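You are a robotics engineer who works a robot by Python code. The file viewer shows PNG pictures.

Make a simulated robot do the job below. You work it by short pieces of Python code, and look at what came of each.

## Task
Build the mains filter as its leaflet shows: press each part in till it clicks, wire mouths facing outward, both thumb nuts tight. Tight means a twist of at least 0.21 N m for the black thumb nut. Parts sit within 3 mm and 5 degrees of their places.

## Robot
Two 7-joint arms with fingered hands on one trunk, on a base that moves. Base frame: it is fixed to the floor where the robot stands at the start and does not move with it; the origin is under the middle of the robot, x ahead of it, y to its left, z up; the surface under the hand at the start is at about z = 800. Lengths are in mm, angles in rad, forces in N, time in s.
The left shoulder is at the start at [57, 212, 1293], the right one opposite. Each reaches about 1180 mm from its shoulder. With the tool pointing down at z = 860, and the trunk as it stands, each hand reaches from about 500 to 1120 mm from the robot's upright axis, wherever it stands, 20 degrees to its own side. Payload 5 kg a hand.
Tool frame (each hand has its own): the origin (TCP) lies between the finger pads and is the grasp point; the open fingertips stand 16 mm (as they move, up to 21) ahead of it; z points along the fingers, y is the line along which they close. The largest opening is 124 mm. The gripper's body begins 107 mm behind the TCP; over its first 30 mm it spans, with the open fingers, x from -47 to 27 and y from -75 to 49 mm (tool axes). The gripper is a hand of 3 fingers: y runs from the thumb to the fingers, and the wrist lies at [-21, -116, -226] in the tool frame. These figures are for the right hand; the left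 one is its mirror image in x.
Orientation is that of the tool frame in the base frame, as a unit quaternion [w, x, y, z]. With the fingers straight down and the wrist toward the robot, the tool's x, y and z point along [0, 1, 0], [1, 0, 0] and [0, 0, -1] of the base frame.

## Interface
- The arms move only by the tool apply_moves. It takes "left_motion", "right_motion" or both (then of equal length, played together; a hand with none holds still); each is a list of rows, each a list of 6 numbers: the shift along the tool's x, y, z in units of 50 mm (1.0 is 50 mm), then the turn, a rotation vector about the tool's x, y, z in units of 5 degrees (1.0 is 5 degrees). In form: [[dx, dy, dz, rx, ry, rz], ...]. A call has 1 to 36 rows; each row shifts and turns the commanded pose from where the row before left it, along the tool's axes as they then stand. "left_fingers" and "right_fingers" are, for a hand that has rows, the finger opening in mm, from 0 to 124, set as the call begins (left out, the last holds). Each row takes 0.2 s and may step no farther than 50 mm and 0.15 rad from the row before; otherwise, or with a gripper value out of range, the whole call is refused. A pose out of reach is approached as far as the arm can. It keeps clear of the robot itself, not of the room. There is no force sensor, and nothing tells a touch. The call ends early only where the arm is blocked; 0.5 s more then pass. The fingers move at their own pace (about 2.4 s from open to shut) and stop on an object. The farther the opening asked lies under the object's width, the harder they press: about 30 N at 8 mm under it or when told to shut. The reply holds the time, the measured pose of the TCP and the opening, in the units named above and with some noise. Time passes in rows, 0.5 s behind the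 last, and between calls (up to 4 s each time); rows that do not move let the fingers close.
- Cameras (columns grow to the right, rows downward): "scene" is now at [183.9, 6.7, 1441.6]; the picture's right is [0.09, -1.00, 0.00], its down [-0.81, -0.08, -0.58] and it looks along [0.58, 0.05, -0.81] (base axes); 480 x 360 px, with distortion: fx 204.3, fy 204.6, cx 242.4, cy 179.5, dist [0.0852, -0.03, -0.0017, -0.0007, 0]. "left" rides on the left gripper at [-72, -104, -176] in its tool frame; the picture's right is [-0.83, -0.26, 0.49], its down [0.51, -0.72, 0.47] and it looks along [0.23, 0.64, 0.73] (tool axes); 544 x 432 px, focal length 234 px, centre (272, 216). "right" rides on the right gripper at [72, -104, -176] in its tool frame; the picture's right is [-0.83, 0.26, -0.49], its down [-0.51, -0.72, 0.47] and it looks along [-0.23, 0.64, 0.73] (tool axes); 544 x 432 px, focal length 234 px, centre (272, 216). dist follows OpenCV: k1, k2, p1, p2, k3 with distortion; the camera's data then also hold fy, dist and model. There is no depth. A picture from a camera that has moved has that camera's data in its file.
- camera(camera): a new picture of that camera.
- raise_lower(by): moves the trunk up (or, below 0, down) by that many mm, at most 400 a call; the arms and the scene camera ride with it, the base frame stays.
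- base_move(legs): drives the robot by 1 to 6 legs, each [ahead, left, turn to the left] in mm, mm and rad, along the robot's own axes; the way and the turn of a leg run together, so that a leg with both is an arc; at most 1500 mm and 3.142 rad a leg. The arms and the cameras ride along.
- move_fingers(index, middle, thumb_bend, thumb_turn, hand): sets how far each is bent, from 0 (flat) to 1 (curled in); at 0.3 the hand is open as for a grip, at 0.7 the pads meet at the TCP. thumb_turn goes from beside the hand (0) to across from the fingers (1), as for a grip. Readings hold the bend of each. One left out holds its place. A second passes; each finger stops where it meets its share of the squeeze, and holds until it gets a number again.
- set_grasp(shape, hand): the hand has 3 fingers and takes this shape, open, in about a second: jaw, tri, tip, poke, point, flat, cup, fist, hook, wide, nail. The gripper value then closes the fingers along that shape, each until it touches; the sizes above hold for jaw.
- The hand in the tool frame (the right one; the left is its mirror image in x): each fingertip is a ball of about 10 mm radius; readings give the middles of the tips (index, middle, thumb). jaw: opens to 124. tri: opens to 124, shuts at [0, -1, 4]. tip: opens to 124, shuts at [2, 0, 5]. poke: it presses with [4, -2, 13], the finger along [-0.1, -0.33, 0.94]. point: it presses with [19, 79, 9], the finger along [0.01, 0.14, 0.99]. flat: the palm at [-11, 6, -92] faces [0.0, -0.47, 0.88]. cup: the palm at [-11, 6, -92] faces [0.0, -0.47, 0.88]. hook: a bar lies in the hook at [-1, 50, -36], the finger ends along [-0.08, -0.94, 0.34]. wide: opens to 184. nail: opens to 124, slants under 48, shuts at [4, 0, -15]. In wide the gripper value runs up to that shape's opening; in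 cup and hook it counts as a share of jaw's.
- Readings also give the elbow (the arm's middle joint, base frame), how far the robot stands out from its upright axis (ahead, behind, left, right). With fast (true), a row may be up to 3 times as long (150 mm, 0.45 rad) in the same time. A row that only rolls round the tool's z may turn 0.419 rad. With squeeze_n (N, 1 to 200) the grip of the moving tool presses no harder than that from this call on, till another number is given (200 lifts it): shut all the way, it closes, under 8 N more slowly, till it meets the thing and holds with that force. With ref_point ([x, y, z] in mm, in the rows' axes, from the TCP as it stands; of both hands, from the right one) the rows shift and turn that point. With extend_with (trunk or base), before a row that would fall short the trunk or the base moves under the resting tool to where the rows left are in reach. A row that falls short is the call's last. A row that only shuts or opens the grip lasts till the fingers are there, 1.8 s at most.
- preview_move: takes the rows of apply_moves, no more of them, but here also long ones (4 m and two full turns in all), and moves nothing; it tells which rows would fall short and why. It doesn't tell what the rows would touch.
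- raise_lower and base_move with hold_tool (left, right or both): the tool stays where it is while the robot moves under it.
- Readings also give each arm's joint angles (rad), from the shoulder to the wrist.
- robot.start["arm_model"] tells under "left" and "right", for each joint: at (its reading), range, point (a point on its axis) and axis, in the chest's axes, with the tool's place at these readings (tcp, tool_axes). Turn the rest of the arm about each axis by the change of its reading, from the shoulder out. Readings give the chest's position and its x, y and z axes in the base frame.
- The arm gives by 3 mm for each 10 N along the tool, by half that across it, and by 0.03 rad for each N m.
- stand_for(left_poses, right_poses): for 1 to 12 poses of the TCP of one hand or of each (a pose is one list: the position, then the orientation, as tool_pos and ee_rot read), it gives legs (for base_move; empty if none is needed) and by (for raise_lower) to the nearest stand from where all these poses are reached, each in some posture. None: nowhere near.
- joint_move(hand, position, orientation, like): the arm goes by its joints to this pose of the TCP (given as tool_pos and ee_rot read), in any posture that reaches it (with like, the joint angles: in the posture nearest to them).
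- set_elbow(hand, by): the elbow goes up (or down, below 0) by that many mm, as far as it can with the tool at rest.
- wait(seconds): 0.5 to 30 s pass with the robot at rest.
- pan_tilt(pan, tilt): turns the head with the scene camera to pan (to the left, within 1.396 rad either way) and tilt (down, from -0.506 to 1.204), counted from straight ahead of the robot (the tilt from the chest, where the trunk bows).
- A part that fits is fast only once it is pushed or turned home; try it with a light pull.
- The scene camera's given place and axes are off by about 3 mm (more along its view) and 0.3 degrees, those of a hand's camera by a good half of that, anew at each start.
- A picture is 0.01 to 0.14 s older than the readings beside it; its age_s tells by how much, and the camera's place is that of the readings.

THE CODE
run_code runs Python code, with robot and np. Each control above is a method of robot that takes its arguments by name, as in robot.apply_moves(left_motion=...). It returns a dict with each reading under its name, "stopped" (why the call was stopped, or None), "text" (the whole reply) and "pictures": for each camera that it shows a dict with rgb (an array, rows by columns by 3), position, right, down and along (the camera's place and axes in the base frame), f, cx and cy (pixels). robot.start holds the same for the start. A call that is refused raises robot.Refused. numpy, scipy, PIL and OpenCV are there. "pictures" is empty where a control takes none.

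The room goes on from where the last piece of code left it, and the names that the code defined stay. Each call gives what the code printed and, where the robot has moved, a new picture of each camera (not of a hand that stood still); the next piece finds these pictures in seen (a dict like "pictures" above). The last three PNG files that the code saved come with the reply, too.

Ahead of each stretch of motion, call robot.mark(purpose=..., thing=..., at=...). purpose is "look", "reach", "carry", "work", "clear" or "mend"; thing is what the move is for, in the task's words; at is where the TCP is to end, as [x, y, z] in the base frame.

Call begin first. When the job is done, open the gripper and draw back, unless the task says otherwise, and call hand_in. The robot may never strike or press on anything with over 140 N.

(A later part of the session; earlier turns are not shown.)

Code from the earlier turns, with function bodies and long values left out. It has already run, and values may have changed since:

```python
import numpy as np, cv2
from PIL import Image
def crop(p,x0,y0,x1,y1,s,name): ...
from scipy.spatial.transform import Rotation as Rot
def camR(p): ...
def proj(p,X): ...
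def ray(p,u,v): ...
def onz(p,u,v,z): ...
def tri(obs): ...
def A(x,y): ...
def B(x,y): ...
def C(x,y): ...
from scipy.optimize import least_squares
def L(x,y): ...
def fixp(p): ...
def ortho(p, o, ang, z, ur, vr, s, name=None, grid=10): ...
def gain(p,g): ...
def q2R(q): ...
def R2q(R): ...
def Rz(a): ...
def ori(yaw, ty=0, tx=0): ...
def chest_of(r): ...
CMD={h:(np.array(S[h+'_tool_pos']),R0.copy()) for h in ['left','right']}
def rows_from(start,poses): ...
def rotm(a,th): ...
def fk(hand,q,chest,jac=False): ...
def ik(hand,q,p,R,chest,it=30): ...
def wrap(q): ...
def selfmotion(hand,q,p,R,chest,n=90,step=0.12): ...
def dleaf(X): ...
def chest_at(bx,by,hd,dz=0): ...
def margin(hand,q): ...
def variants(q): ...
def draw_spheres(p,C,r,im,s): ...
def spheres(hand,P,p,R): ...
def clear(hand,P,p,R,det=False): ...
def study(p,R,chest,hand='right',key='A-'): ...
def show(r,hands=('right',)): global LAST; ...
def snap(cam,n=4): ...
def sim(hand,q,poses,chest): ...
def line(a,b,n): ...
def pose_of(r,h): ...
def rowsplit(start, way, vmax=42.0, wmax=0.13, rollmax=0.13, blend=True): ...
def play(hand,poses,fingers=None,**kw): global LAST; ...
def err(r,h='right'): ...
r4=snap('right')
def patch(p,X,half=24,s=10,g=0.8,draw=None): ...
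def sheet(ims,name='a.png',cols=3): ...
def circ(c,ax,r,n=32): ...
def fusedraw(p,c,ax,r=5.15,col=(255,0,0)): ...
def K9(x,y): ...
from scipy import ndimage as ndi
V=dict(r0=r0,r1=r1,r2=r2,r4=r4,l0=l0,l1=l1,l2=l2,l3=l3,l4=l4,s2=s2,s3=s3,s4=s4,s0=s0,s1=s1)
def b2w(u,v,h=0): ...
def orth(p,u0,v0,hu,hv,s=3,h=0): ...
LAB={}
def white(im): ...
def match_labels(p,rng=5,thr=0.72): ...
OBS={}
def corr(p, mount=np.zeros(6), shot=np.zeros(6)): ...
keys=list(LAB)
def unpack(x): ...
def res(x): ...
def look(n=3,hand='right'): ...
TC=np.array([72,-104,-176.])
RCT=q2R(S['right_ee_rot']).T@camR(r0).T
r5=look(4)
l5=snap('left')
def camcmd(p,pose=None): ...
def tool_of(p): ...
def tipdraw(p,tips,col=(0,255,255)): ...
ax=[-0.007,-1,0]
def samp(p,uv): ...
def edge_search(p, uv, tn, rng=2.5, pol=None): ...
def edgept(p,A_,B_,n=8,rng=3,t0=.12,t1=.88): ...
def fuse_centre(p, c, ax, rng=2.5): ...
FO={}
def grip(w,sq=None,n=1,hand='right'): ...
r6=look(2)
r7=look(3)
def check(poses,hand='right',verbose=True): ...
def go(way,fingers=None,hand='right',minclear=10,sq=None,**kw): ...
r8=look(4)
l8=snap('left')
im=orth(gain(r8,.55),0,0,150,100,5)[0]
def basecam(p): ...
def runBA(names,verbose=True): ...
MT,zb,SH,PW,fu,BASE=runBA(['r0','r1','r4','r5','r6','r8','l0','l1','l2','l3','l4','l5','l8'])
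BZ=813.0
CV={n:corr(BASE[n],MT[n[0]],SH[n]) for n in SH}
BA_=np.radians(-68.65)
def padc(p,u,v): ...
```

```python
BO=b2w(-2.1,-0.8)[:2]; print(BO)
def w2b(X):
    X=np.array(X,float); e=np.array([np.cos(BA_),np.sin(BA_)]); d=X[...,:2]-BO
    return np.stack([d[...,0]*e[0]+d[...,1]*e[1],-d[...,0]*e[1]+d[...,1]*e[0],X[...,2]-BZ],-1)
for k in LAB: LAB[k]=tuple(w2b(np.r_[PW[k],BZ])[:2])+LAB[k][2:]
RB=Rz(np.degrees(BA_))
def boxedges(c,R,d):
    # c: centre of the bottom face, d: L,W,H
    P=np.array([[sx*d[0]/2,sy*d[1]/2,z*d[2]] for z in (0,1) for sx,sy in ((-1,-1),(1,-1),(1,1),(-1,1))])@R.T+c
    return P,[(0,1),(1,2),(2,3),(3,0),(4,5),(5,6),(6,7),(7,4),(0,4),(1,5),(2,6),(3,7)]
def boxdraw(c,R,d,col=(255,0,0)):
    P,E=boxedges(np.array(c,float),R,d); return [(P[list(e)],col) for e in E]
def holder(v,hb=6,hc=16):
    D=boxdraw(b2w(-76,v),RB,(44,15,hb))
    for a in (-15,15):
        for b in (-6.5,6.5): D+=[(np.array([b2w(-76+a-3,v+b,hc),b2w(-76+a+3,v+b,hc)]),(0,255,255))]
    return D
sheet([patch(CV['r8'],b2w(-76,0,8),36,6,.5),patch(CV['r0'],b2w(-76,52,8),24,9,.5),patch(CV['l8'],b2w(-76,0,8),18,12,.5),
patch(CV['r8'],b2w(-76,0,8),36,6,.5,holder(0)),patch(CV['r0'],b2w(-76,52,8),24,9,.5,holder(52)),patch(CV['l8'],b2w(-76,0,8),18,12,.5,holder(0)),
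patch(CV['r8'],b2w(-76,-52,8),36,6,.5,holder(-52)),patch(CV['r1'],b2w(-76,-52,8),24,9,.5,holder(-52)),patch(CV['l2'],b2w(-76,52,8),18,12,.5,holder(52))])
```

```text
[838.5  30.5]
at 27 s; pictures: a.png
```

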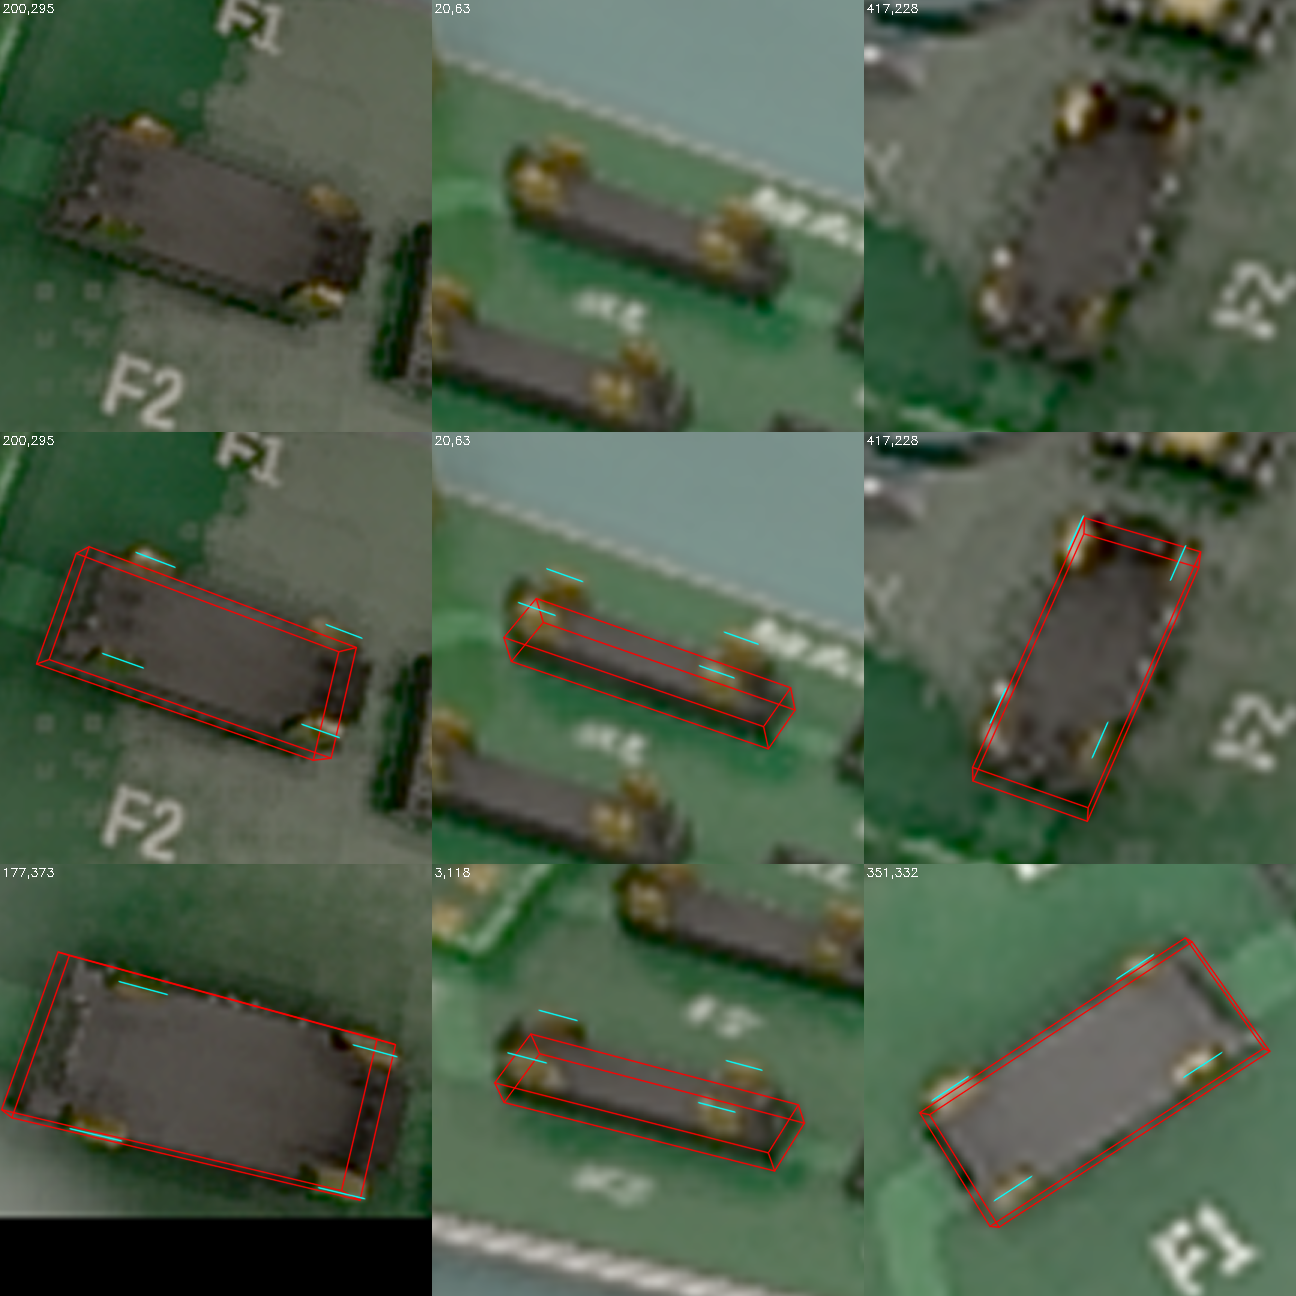

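```python
def locate(p,prior=(.6,.6,.6,2,2,2),rng=5,thr=0.7,skip=()):
    m=MT['l' if p['cam']=='left' else 'r']; b=basecam(p); q=corr(b,m)
    for it in range(2):
        ob={k:v for k,v in match_labels(q,rng if it==0 else 3,thr).items() if k not in skip}
        if len(ob)<2: print('few labels',list(ob)); return q
        X=np.array([b2w(*LAB[k][:2]) for k in ob]); uv=np.array([ob[k][0] for k in ob])
        f=least_squares(lambda s:np.r_[((proj(corr(b,m,s),X)-uv)/0.18).ravel(),s/np.array(prior)],np.zeros(6),loss='soft_l1'); q=corr(b,m,f.x)
    print('locate',p['cam'],len(ob),'labels, shot',f.x,'rms px',(np.std(f.fun[:-6])*.18).round(2)); return q
def camframe(p): return p['position'],camR(p).T
def true_tool(q):
    # tool pose that goes with a corrected right-camera pose
    m=MT['r']; Rc=camR(q).T@Rot.from_rotvec(m[3:]*1e-3).as_matrix().T; c=q['position']-Rc@m[:3]; R=Rc@RCT.T; return c-R@TC,R
c6=CV['r6']; uv,w_,l_=fuse_centre(c6,[519.4,-166.5,816.6],[-0.011,-1,0]); F6=onz(c6,*uv,816.6); print(F6,w_,l_)
t6,R6=true_tool(c6); fo=R6.T@(F6-t6); fa=R6.T@np.array([-0.011,-1,0]); print('in hand',fo,fa.round(3).tolist())
c8=locate(r8); k8=locate(l8); t8,R8=true_tool(c8); print(t8-CMD['right'][0],w2b(t8+R8@fo),(RB.T@R8@fa).round(3).tolist())
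c7=dict(c6); c7['rgb']=r7['rgb']; c7.pop('flt',None)
sheet([patch(c6,F6,24,10,.6,fusedraw(c6,F6,R6@fa)),patch(c7,F6,24,10,.6,fusedraw(c6,F6,R6@fa)),patch(c8,t8+R8@fo,24,10,.5,fusedraw(c8,t8+R8@fo,R8@fa)),patch(k8,t8+R8@fo,16,15,.5,fusedraw(k8,t8+R8@fo,R8@fa)),patch(k8,t8+R8@fo,16,15,.5),patch(c8,t8+R8@fo,24,10,.5)])
```

```text
[ 519.3 -167.5  816.6] 9.278175726378398 23.37823945939709
in hand [-0.5 -1.1  4.7] [-0.998, 0.059, -0.001]
locate right 10 labels, shot [ 0.2  0.  -0.1  1.1  0.1 -0.3] rms px 0.05
locate left 5 labels, shot [ 0.1  0.2 -0.   0.5 -0.3  0.2] rms px 0.03
[-0.2 -0.9 -0.3] [-71.5  53.7  34.3] [1.0, -0.007, -0.002]
at 27 s; pictures: a.png
```

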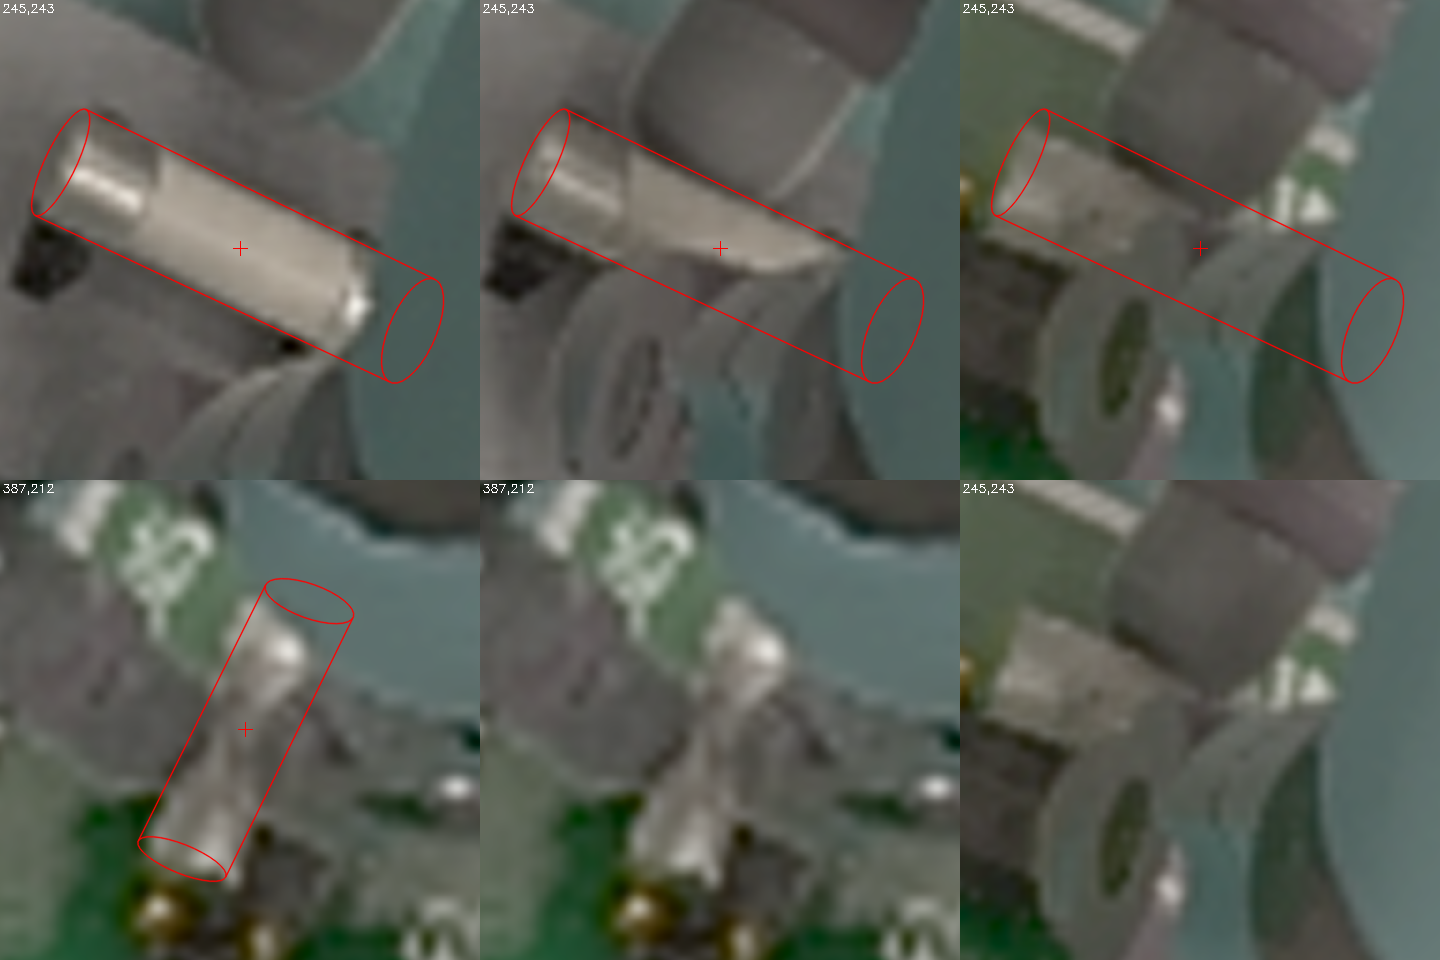

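```python
def fit_edges(gen,x0,sig,iters=4,rng=(3,2.5,1.5,1.2),minst=3,sd=0.3,verbose=True):
    # gen(x) -> list of (view, Nx3 points, Nx3 tangents, polarity or None)
    x=np.array(x0,float); x0=x.copy()
    for it in range(iters):
        T=[]
        for p,X,D,pol in gen(x):
            uv=proj(p,X); tn=proj(p,X+D*0.05)-uv; tn/=np.linalg.norm(tn,axis=1)[:,None]
            o,s,nr=edge_search(p,uv,tn,rng[min(it,len(rng)-1)],None if pol is None else np.tile(pol,(len(X),1)))
            T.append((uv+nr*o[:,None],nr,(s>minst)*1.0))
        def res(y): return np.concatenate([((proj(p,X)-t)*nr).sum(1)*w/sd for (p,X,D,_),(t,nr,w) in zip(gen(y),T)]+[(y-x0)/np.array(sig)])
        f=least_squares(res,x,loss='cauchy',f_scale=1.5,x_scale=np.array(sig)); x=f.x
    cov=np.sqrt(np.diag(np.linalg.inv(f.jac.T@f.jac))); n=sum(t[2].sum() for t in T)
    if verbose: print('fit',x.round(2).tolist(),'sd',cov.round(2).tolist(),'n',n,'med px',(np.median(np.abs(f.fun[:-len(x)][np.concatenate([t[2] for t in T])>0]))*sd).round(2))
    return x
def fuse_pose(x,t,R): return t+R@x[:3],R@Rot.from_euler('zy',x[3:5],degrees=True).as_matrix()@[-1,0,0]
def fuse_gen(views,t,R):
    def gen(x):
        c,a=fuse_pose(x,t,R); out=[]
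        for p,far,near,end in views:
            n=np.cross(a,c-p['position']); n/=np.linalg.norm(n); n*=np.sign(n@R[:,1]); up=np.cross(a,n); up*=np.sign(up@(p['position']-c))
            for ts,s in ((far,1),(near,-1)):
                if len(ts): ts=np.array(ts,float); rr=np.where(np.abs(ts)>10,5.1,4.6); out.append((p,c+np.outer(ts,a)+s*np.outer(rr,n),np.tile(a,(len(ts),1)),None))
            if end:
                th=np.radians([-45,-22,0,22,45]); out.append((p,c-19*a+5.1*(np.outer(np.sin(th),n)+end*np.outer(np.cos(th),up)),np.outer(np.cos(th),n)-end*np.outer(np.sin(th),up),None))
        return out
    return gen
g=fuse_gen([(c8,[-17,-15,-13,-11,-9,-7.5],[-17,-15,-13,-11.5],1),(k8,[-17,-15,-13,10,12,14],[-17,-15,-13],0)],t8,R8)
xf=fit_edges(g,[0,-1.4,4.7,-7.5,0],[1,1,1,3,3],rng=(2,1.5,1.2,1.2))
c,a=fuse_pose(xf,t8,R8); print(w2b(c),np.degrees(np.arctan2(*(RB.T@a)[[1,0]])),a[2])
sheet([patch(c8,c,24,14,.5,fusedraw(c8,c,a)),patch(k8,c,16,21,.5,fusedraw(k8,c,a))],cols=2)
```

```text
fit [0.39, -0.41, 6.71, -7.44, -5.14] sd [0.49, 0.41, 1.27, 1.4, 4.49] n 24.0 med px 0.11
[-72.3  54.5  32.2] 3.6532107423278664 0.08632247248888511
at 27 s; pictures: a.png
```

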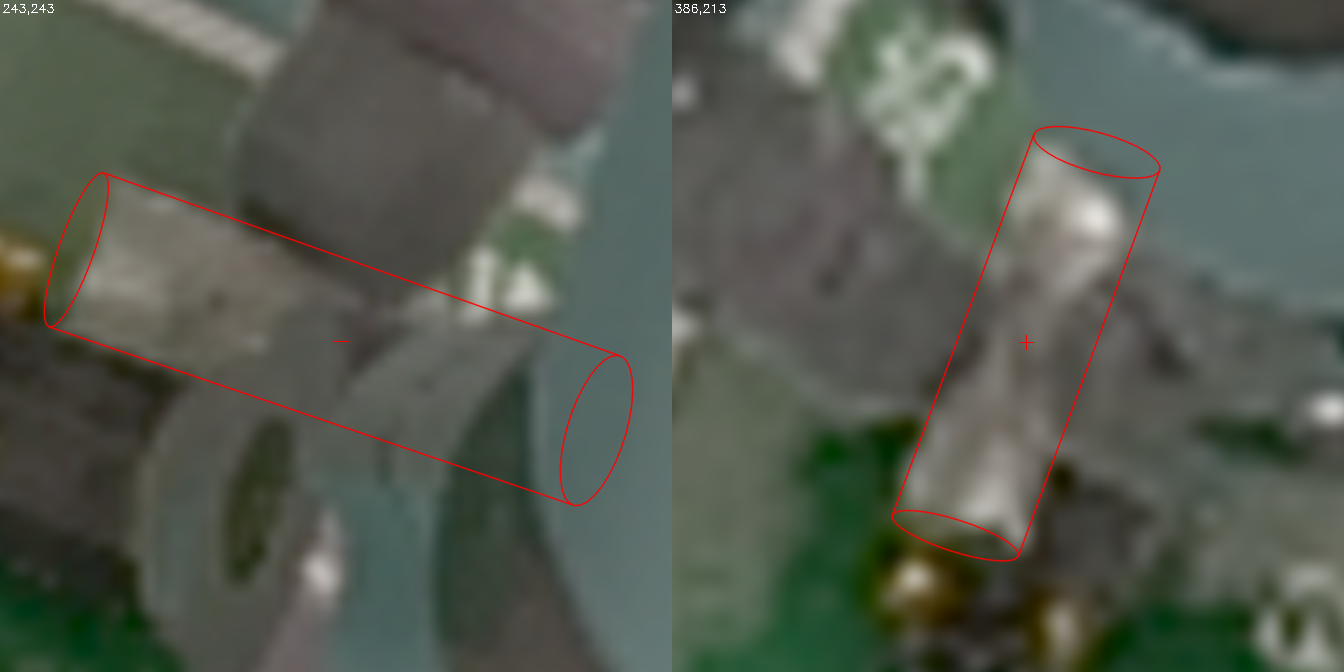

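```python
def retarget(tt,Rt,pc,target,dyaw):
    # the tool truly stands at (tt,Rt); bring the held point pc to target and turn by dyaw about z. Gives the pose to command.
    Q=Rz(dyaw); tn=target+Q@(tt-pc); return (CMD['right'][0]+tn-tt,Q@CMD['right'][1])
xf=np.array([0.1,-0.6,6.3,-7.5,-3]); c,a=fuse_pose(xf,t8,R8); dy=-np.degrees(np.arctan2(*(RB.T@a)[[1,0]]))
T=retarget(t8,R8,c,b2w(-76,52,21.5),dy)
r=play('right',[(T[0]+[0,0,4],T[1]),T]); show(r); print(err(r))
r9=look(4); l9=snap('left'); c9=locate(r9); k9=locate(l9); t9,R9=true_tool(c9); print(t9-CMD['right'][0])
g=fuse_gen([(c9,[-17,-15,-13,-11,-9,-7.5],[-17,-15,-13,-11.5],1),(k9,[-17,-15,-13,10,12,14],[-17,-15,-13],0)],t9,R9)
x2=fit_edges(g,xf,[1,1,1,3,3],rng=(1.5,1.5,1.2,1.2)); c,a=fuse_pose(x2,t9,R9); print(w2b(c),np.degrees(np.arctan2(*(RB.T@a)[[1,0]])),a[2])
sheet([patch(c9,c,24,14,.5,fusedraw(c9,c,a)+holder(52,4.5,14.5)),patch(k9,c,16,21,.5,fusedraw(k9,c,a)+holder(52,4.5,14.5)),patch(c9,c,24,14,.5),patch(k9,c,16,21,.5)],cols=2)
```

```text
t=28.2 stopped=None
 right pos [861.1, 120.8, 841.4] gap 6.5 shape tip tips [[2.9, 9.1, 4.8], [-13.6, -3.0, -69.8], [0.1, -12.3, 3.1]]
   q [1.506, 0.148, -1.827, 1.337, 0.675, -1.089, 1.508] elbow [676.6, -338.1, 1220.7]
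([1.0, -0.29, 0.35], [-0.02, 0.16, 0.22])
locate right 10 labels, shot [-0.5  1.1 -0.6  2.5  0.9  1.8] rms px 0.11
locate left 3 labels, shot [ 0.1  0.1 -0.1  0.8 -0.3 -0.2] rms px 0.03
[ 0.3  0.6 -0.7]
fit [0.99, -0.77, 5.92, -7.66, -2.77] sd [0.44, 0.32, 0.74, 1.04, 2.46] n 23.0 med px 0.12
[-78.1  53.   21.4] 0.44824050103022456 0.043583345064440365
at 28 s; pictures: scene, right, a.png
```

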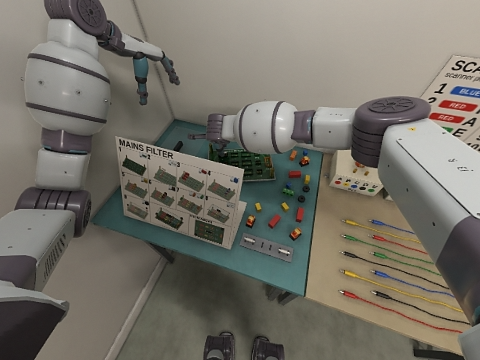

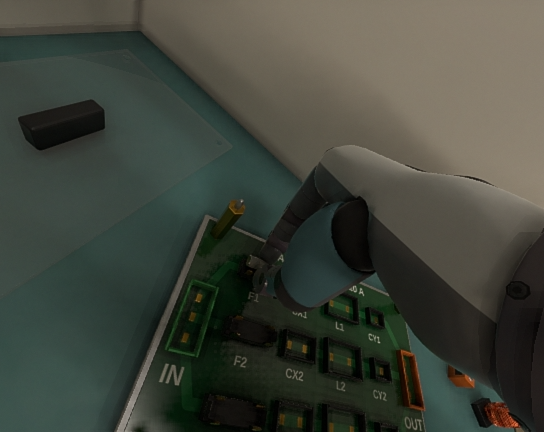

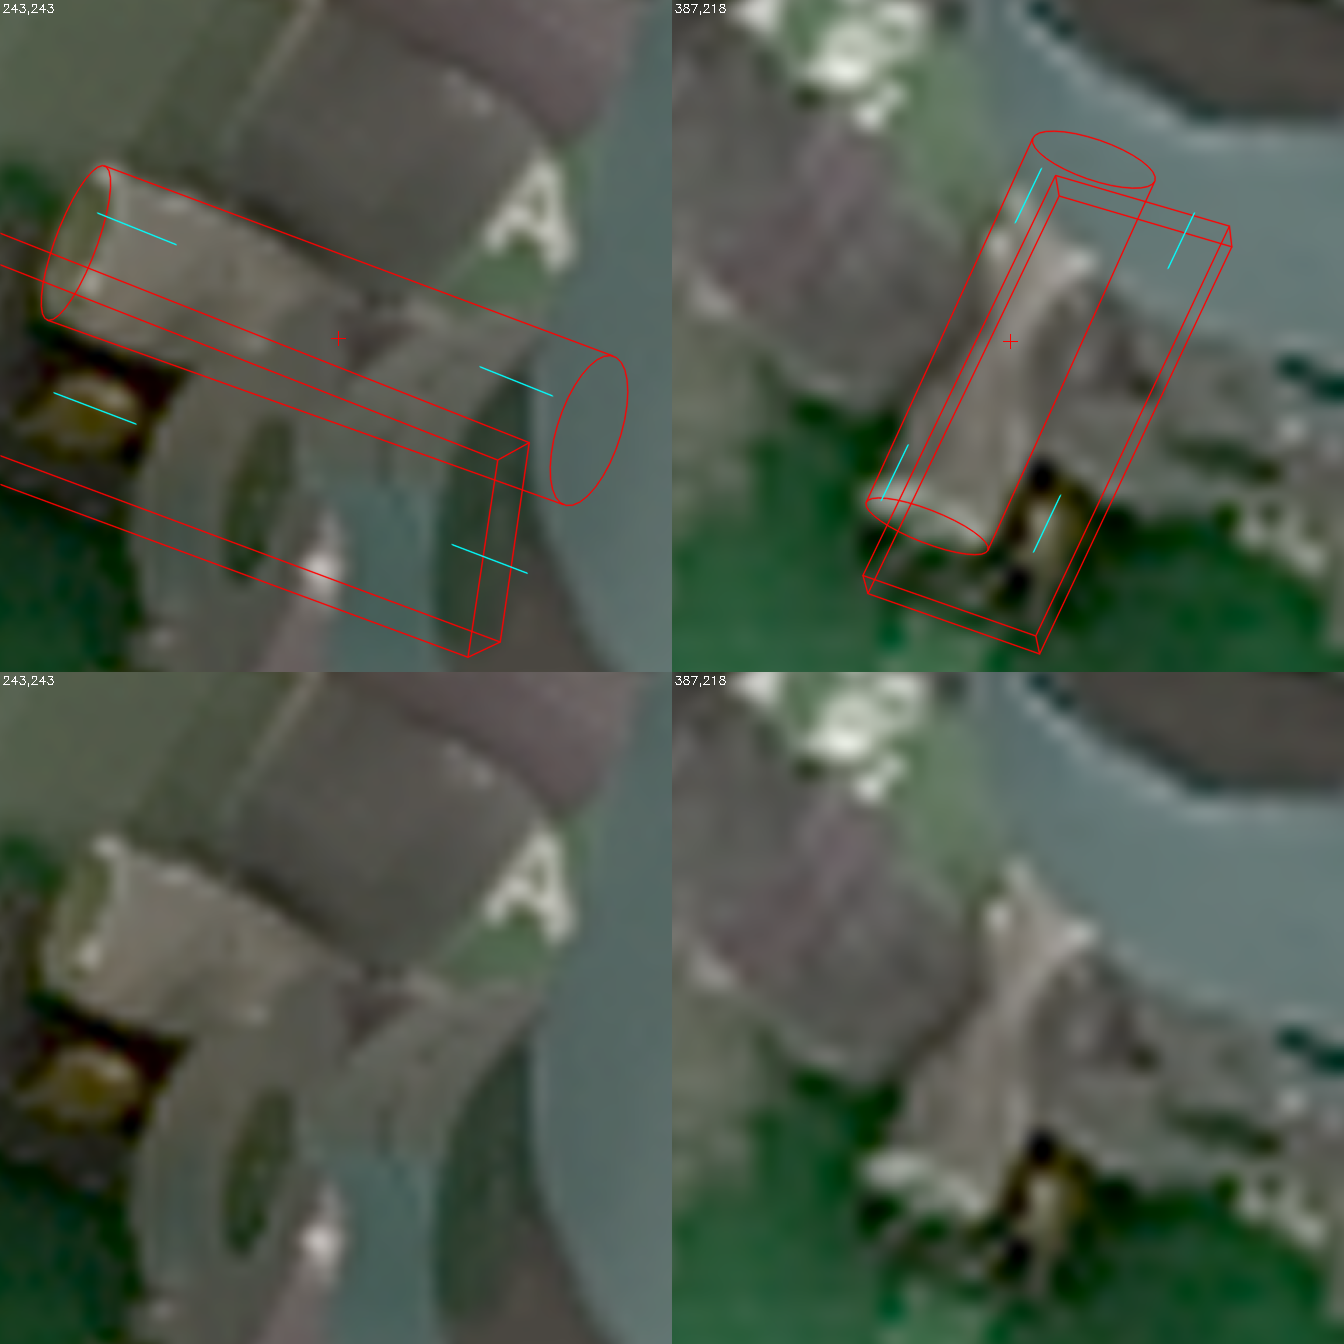

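```python
for i in range(2):
    r=robot.wait(seconds=0.5); LAST=r; p=look(2); q=locate(p); t,R=true_tool(q); print(r['clock'],t-CMD['right'][0],err(r),r['right_joint angles'],r['chest position'],'fuse',w2b(fuse_pose(x2,t,R)[0]).round(2).tolist())
```

```text
locate right 10 labels, shot [-0.4  0.9 -0.5  2.1  0.9  2.1] rms px 0.1
28.7 [ 0.5  0.2 -0.6] ([1.1, -0.69, 0.45], [-0.02, 0.16, 0.31]) [1.506, 0.148, -1.827, 1.337, 0.675, -1.089, 1.508] [157.6, -192.3, 1363.8] fuse [-77.68, 53.0, 21.56]
locate right 10 labels, shot [ 0.4  0.9 -1.   2.   1.   2.4] rms px 0.11
29.2 [ 0.5  0.1 -0.5] ([0.3, -0.69, -0.65], [-0.02, 0.16, 0.31]) [1.506, 0.148, -1.827, 1.337, 0.675, -1.089, 1.508] [157.6, -192.4, 1363.8] fuse [-77.54, 52.98, 21.65]
at 29 s; pictures: scene
```

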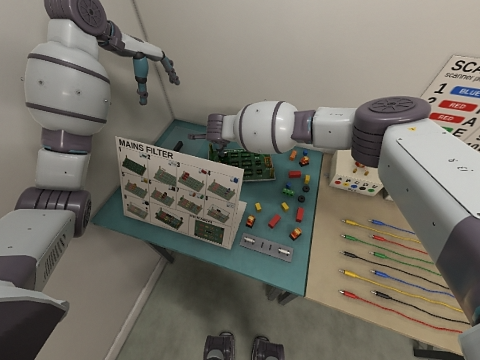

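```python
def rel(du,dv,dh,dyaw=0): return (CMD['right'][0]+RB@np.array([du,dv,dh],float),Rz(dyaw)@CMD['right'][1])
def fkpos(r): return fk('right',r['right_joint angles'],chest_of(r))[0]
def state(tag='',n=2):
    p=look(n); q=locate(p); t,R=true_tool(q)
    print(tag,'cmd h %.1f'%(CMD['right'][0][2]-BZ),'vis-cmd(uvh)',(RB.T@(t-CMD['right'][0])).round(2).tolist(),'fk-cmd',(RB.T@(fkpos(LAST)-CMD['right'][0])).round(2).tolist(),'gap',LAST['right_finger_gap'],LAST['right_fingertips'][::2]); return q,t,R
robot.mark(purpose='work',thing='press the fuse into F1',at=rel(1.5,-1,-12)[0].tolist())
print('free',(RB.T@(fkpos(LAST)-CMD['right'][0])).round(2).tolist())
ims=[]
for ps in ([rel(1.4,-0.9,-1.5,-0.4),rel(1.4,-0.9,-5,-0.4),rel(1.4,-0.9,-8.5,-0.4)],):
    r=play('right',ps); q,t,R=state(); c,a=fuse_pose(x2,t,R); print(w2b(c)); ims.append(patch(q,c,24,10,.5,fusedraw(q,c,a)))
r=play('right',[rel(0,0,-2),rel(0,0,-4.5)]); q,t,R=state(); c,a=fuse_pose(x2,t,R); print(w2b(c)); ims.append(patch(q,c,24,10,.5,fusedraw(q,c,a)))
k=locate(snap('left')); ims.append(patch(k,c,16,15,.5,fusedraw(k,b2w(-76,52,9.7),RB[:,0])))
sheet(ims)
```

```text
free [-0.15, 0.11, 0.36]
locate right 7 labels, shot [0.1 1.  0.1 0.1 0.1 0.7] rms px 0.06
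 cmd h 19.6 vis-cmd(uvh) [-0.84, 0.55, 1.44] fk-cmd [-0.45, -0.18, 2.23] gap 6.5 [[2.9, 9.1, 4.8], [0.1, -12.3, 3.1]]
[-77.1  52.1  15.1]
locate right 7 labels, shot [ 0.1 -0.   1.2 -0.4  0.4  2. ] rms px 0.08
 cmd h 15.1 vis-cmd(uvh) [-0.71, 0.47, 3.98] fk-cmd [0.84, 0.78, 4.54] gap 6.8 [[2.9, 9.1, 4.8], [0.1, -12.3, 3.1]]
[-76.9  52.1  13.1]
locate left 3 labels, shot [-0.2 -0.   0.  -0.4  0.8  0.4] rms px 0.08
at 31 s; pictures: scene, right, a.png
```

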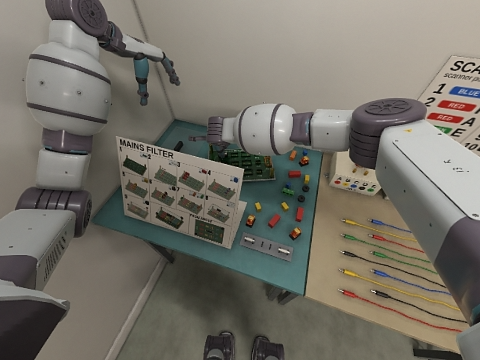

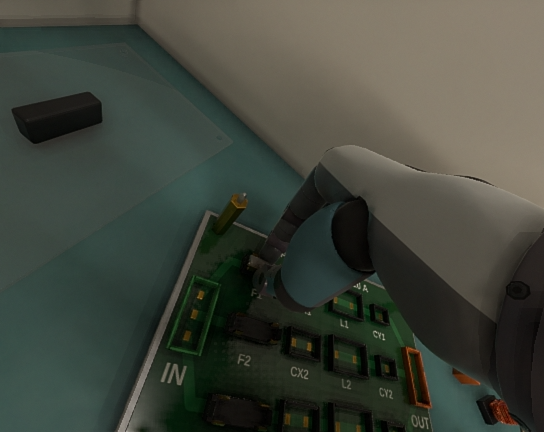

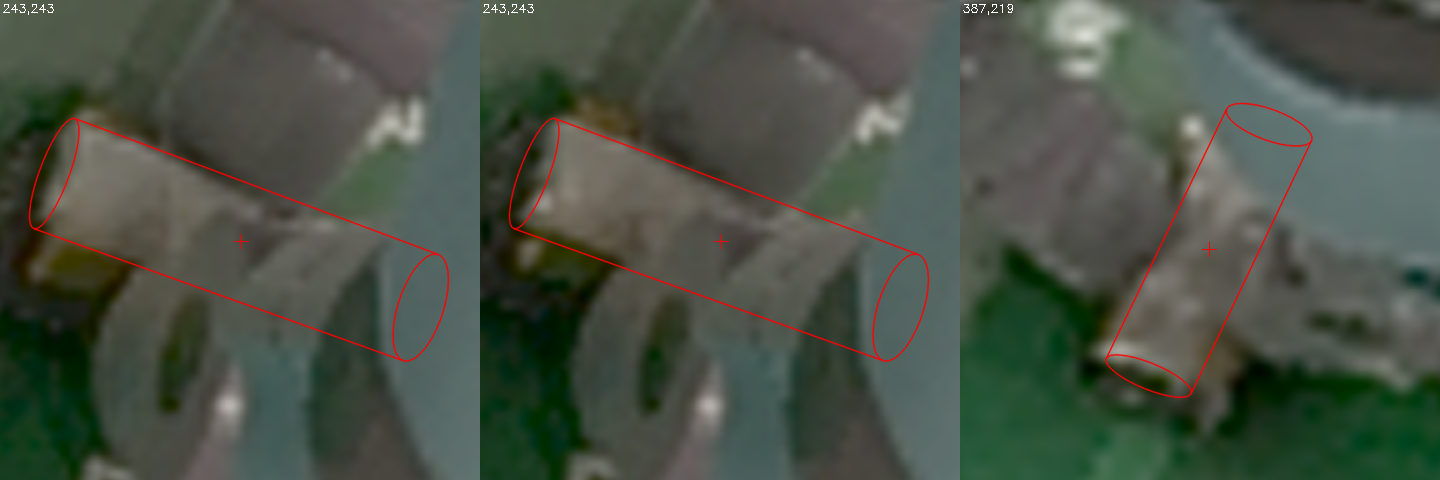

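```python
ims=[]
r=play('right',[rel(0.2,0,-2),rel(0.4,0,-4)]); q,t,R=state(); c,a=fuse_pose(x2,t,R); print(w2b(c),r['stopped']); ims.append(patch(q,c,24,14,.5,fusedraw(q,c,a)))
k=locate(snap('left')); ims.append(patch(k,c,16,21,.5,fusedraw(k,b2w(-76,52,9.7),RB[:,0])))
sheet(ims,cols=2)
```

```text
locate right 7 labels, shot [-0.2  1.   3.2 -0.2  0.1  2.6] rms px 0.08
 cmd h 11.1 vis-cmd(uvh) [-0.94, 0.51, 7.02] fk-cmd [0.29, 0.3, 7.46] gap 7.3 [[2.9, 9.1, 4.8], [0.1, -12.3, 3.1]]
[-76.8  52.1  12.2] None
locate left 3 labels, shot [-0.2 -0.   0.  -0.5  0.9  0.3] rms px 0.07
at 32 s; pictures: scene, a.png
```

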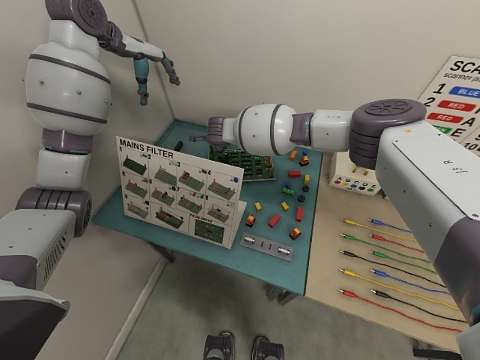

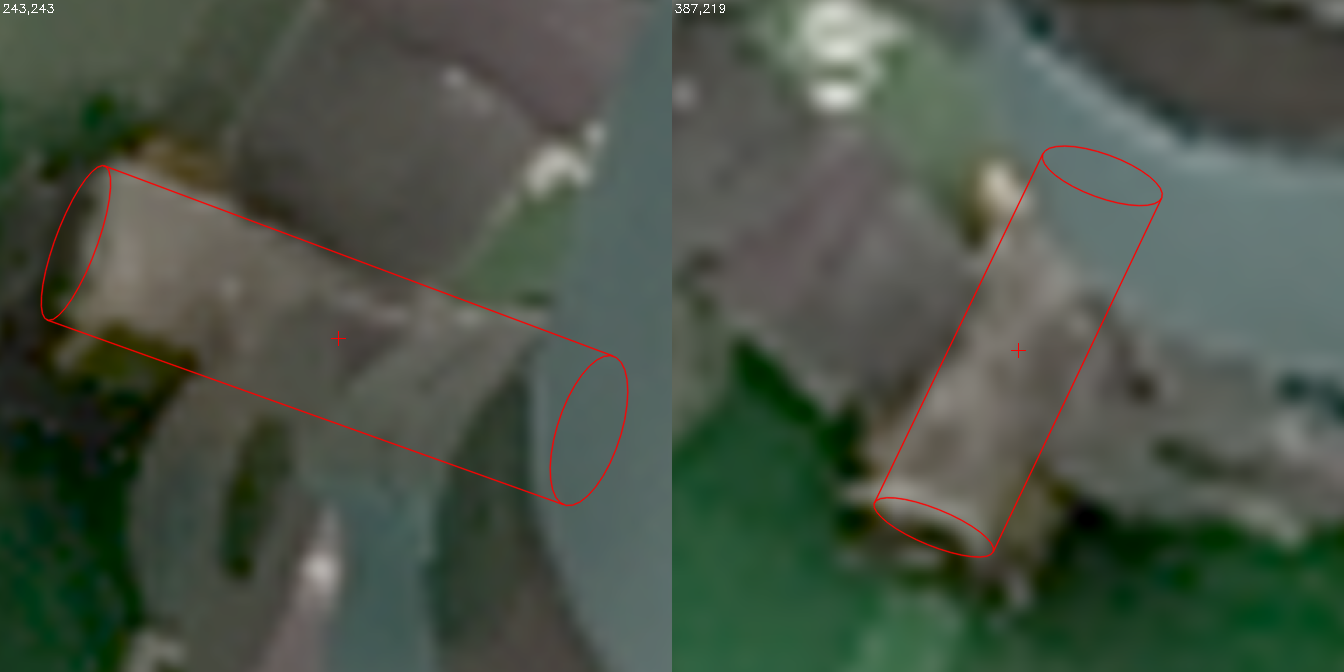

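```python
ims=[]
r=play('right',[rel(0,0,5),rel(0,0,10)]); q,t,R=state(); c,a=fuse_pose(x2,t,R); print(w2b(c),r['stopped']); ims.append(patch(q,c,24,14,.5,fusedraw(q,c,a)))
k=locate(snap('left')); ims.append(patch(k,c,16,21,.5,fusedraw(k,b2w(-76,52,9.7),RB[:,0])))
sheet(ims,cols=2)
```

```text
locate right 7 labels, shot [-0.1  0.9 -1.2  1.2  0.5  1.2] rms px 0.06
 cmd h 21.1 vis-cmd(uvh) [-1.15, 0.59, -0.71] fk-cmd [-2.4, -1.32, 0.21] gap 6.6 [[2.9, 9.1, 4.8], [0.1, -12.3, 3.1]]
[-77.   52.2  14.4] None
locate left 3 labels, shot [-0.5 -0.5 -0.  -1.5  1.9 -0.4] rms px 0.05
at 33 s; pictures: scene, a.png
```

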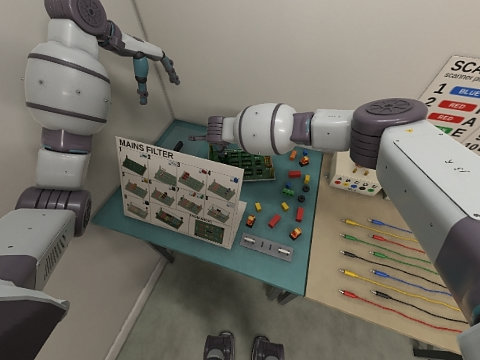

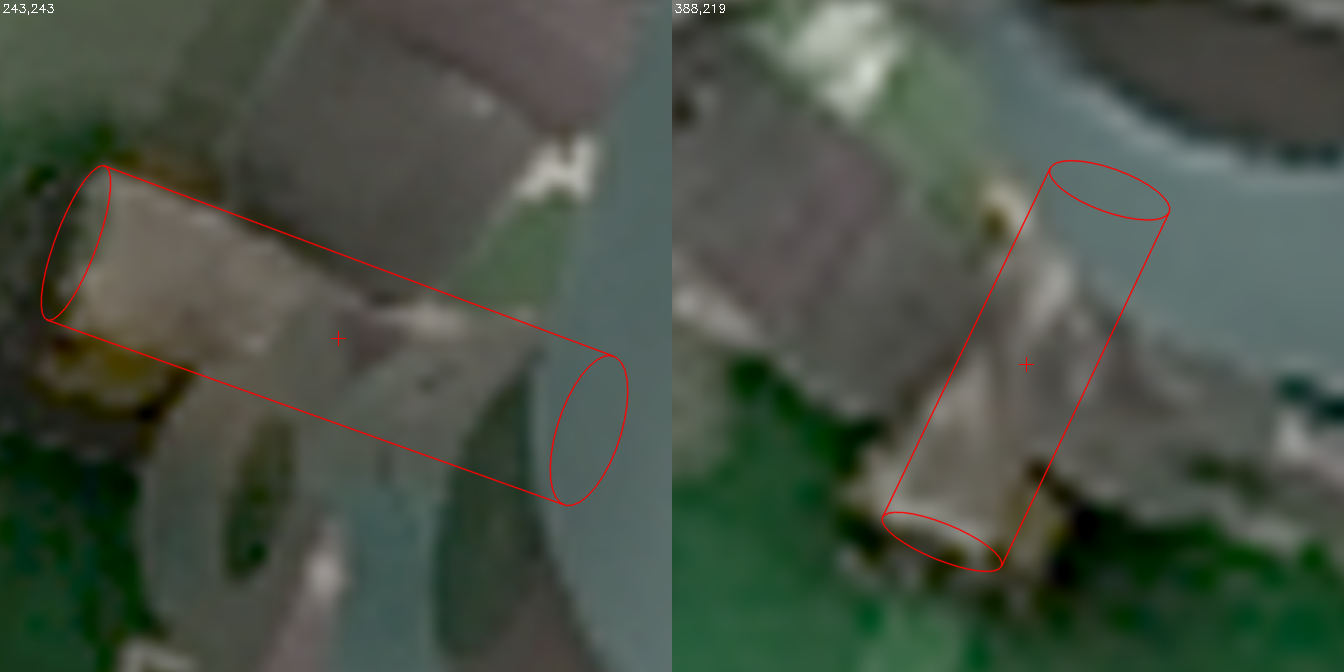

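```python
r=play('right',[rel(0.5,0,-2.5)]); r=grip(20,8); r=play('right',[rel(0,0,6),rel(0,0,14)]); q,t,R=state(n=4)
k=locate(snap('left'))
def fuse_gen2(views):
    def gen(x):
        return fuse_gen(views,b2w(-76,52 if 'ROW' not in globals() else ROW,0),RB@np.diag([-1,1,-1]))(x*[-1,1,-1,1,1])
    return gen
ROW=52
g=fuse_gen2([(q,[-17,-12,-9,-6,-3,0,3,6],[-9,-7,-5],1),(k,[-9,-6,-3,0,3,6],[-9,-6,-3,0,3,6],1)])
xs=fit_edges(g,[0,0,12.5,0,0],[1,.5,3,2,4],rng=(2,1.5,1.2,1.2))
c,a=fuse_pose(xs*[-1,1,-1,1,1],b2w(-76,52,0),RB@np.diag([-1,1,-1]))
sheet([patch(q,c,24,14,.5,fusedraw(q,c,a)+holder(52,4.5,14.5)),patch(k,c,16,21,.5,fusedraw(k,c,a)),patch(q,c,24,14,.5),patch(k,c,16,21,.5)],cols=2)
```

```text
locate right 7 labels, shot [ 0.   1.1 -1.3  1.7  0.9  1. ] rms px 0.08
 cmd h 32.6 vis-cmd(uvh) [-0.89, 0.67, -1.85] fk-cmd [3.17, 2.08, 0.12] gap 22.9 [[1.8, 19.0, 5.0], [0.1, -20.6, 3.0]]
locate left 4 labels, shot [ 0.2  0.1  0.1  0.  -0.6  0.7] rms px 0.04
fit [-0.42, -0.04, 14.15, -0.25, -0.69] sd [0.51, 0.26, 0.67, 1.22, 2.6] n 33.0 med px 0.21
at 36 s; pictures: scene, right, a.png
```

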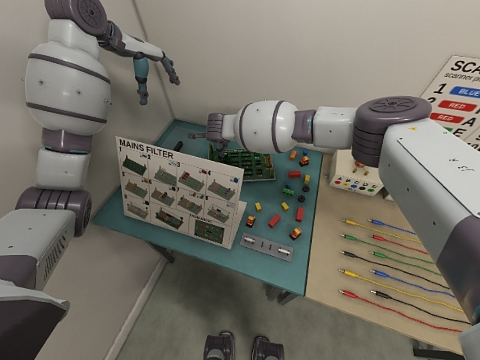

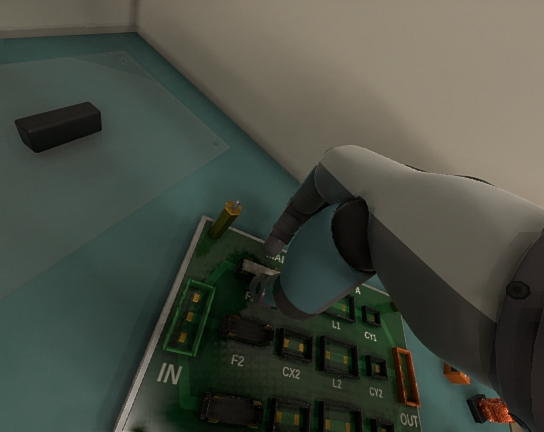

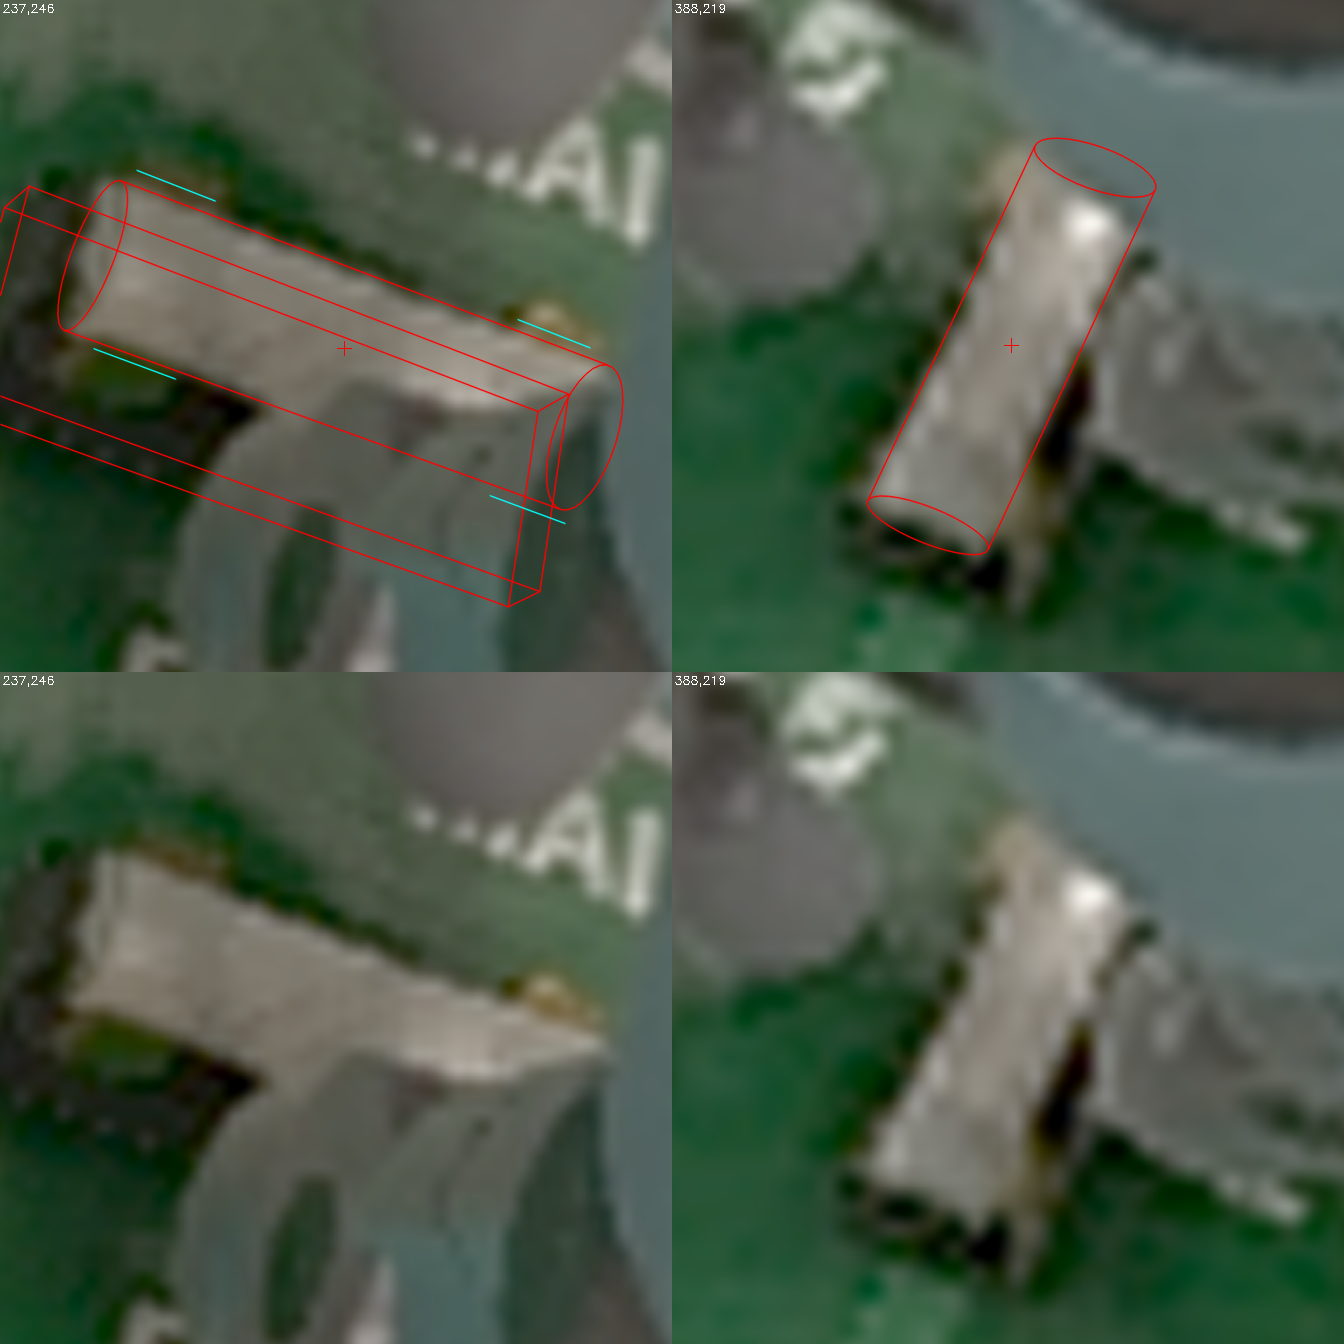

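```python
def fusefit(q,k,row,h0=11):
    global ROW; ROW=row
    vs=[(q,[-17,-12,-9,-6,-3,0,3,6],[-9,-7,-5],1)]+([(k,[-9,-6,-3,0,3,6],[-9,-6,-3,0,3,6],1)] if k else [])
    xs=fit_edges(fuse_gen2(vs),[0,0,h0,0,0],[1,.3,3,1,3],rng=(2,1.5,1.2,1.2))
    return fuse_pose(xs*[-1,1,-1,1,1],b2w(-76,row,0),RB@np.diag([-1,1,-1]))
r=play('right',[rel(0.7,0,2)],fingers=0,squeeze_n=30); r=grip(0,30); q,t,R=state('closed')
ims=[]
for d in (-8,-5,-4):
    r=play('right',[rel(0,0,d/2),rel(0,0,d)]); q,t,R=state(); ims.append(patch(q,b2w(-76,52,12),24,10,.5,fusedraw(q,b2w(-76,52,14.1),RB[:,0])))
sheet(ims)
```

```text
locate right 10 labels, shot [-0.5  1.  -0.9  1.6  0.9  1.5] rms px 0.05
closed cmd h 34.6 vis-cmd(uvh) [-1.59, 0.78, -1.14] fk-cmd [1.3, 1.3, 0.84] gap 0.0 [[3.1, 5.4, 4.6], [0.0, -7.0, 3.1]]
locate right 10 labels, shot [0.1 1.1 0.5 1.1 0.8 2.4] rms px 0.07
 cmd h 26.6 vis-cmd(uvh) [-1.36, 0.66, 2.38] fk-cmd [0.06, 0.72, 3.47] gap 0.0 [[3.1, 5.4, 4.6], [-1.4, -7.5, 3.1]]
locate right 10 labels, shot [0.2 1.7 3.  1.2 0.4 1.6] rms px 0.07
 cmd h 21.6 vis-cmd(uvh) [-1.6, 0.86, 6.29] fk-cmd [-0.65, 0.51, 6.87] gap 0.0 [[3.3, 5.6, 5.1], [-1.4, -7.5, 3.1]]
locate right 10 labels, shot [ 0.3  2.   4.8  1.5 -0.2  1.3] rms px 0.08
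 cmd h 17.6 vis-cmd(uvh) [-1.85, 1.2, 9.84] fk-cmd [0.19, 1.53, 11.12] gap 0.0 [[4.5, 5.7, 4.9], [-1.8, -8.5, 3.2]]
at 41 s; pictures: scene, right, a.png
```

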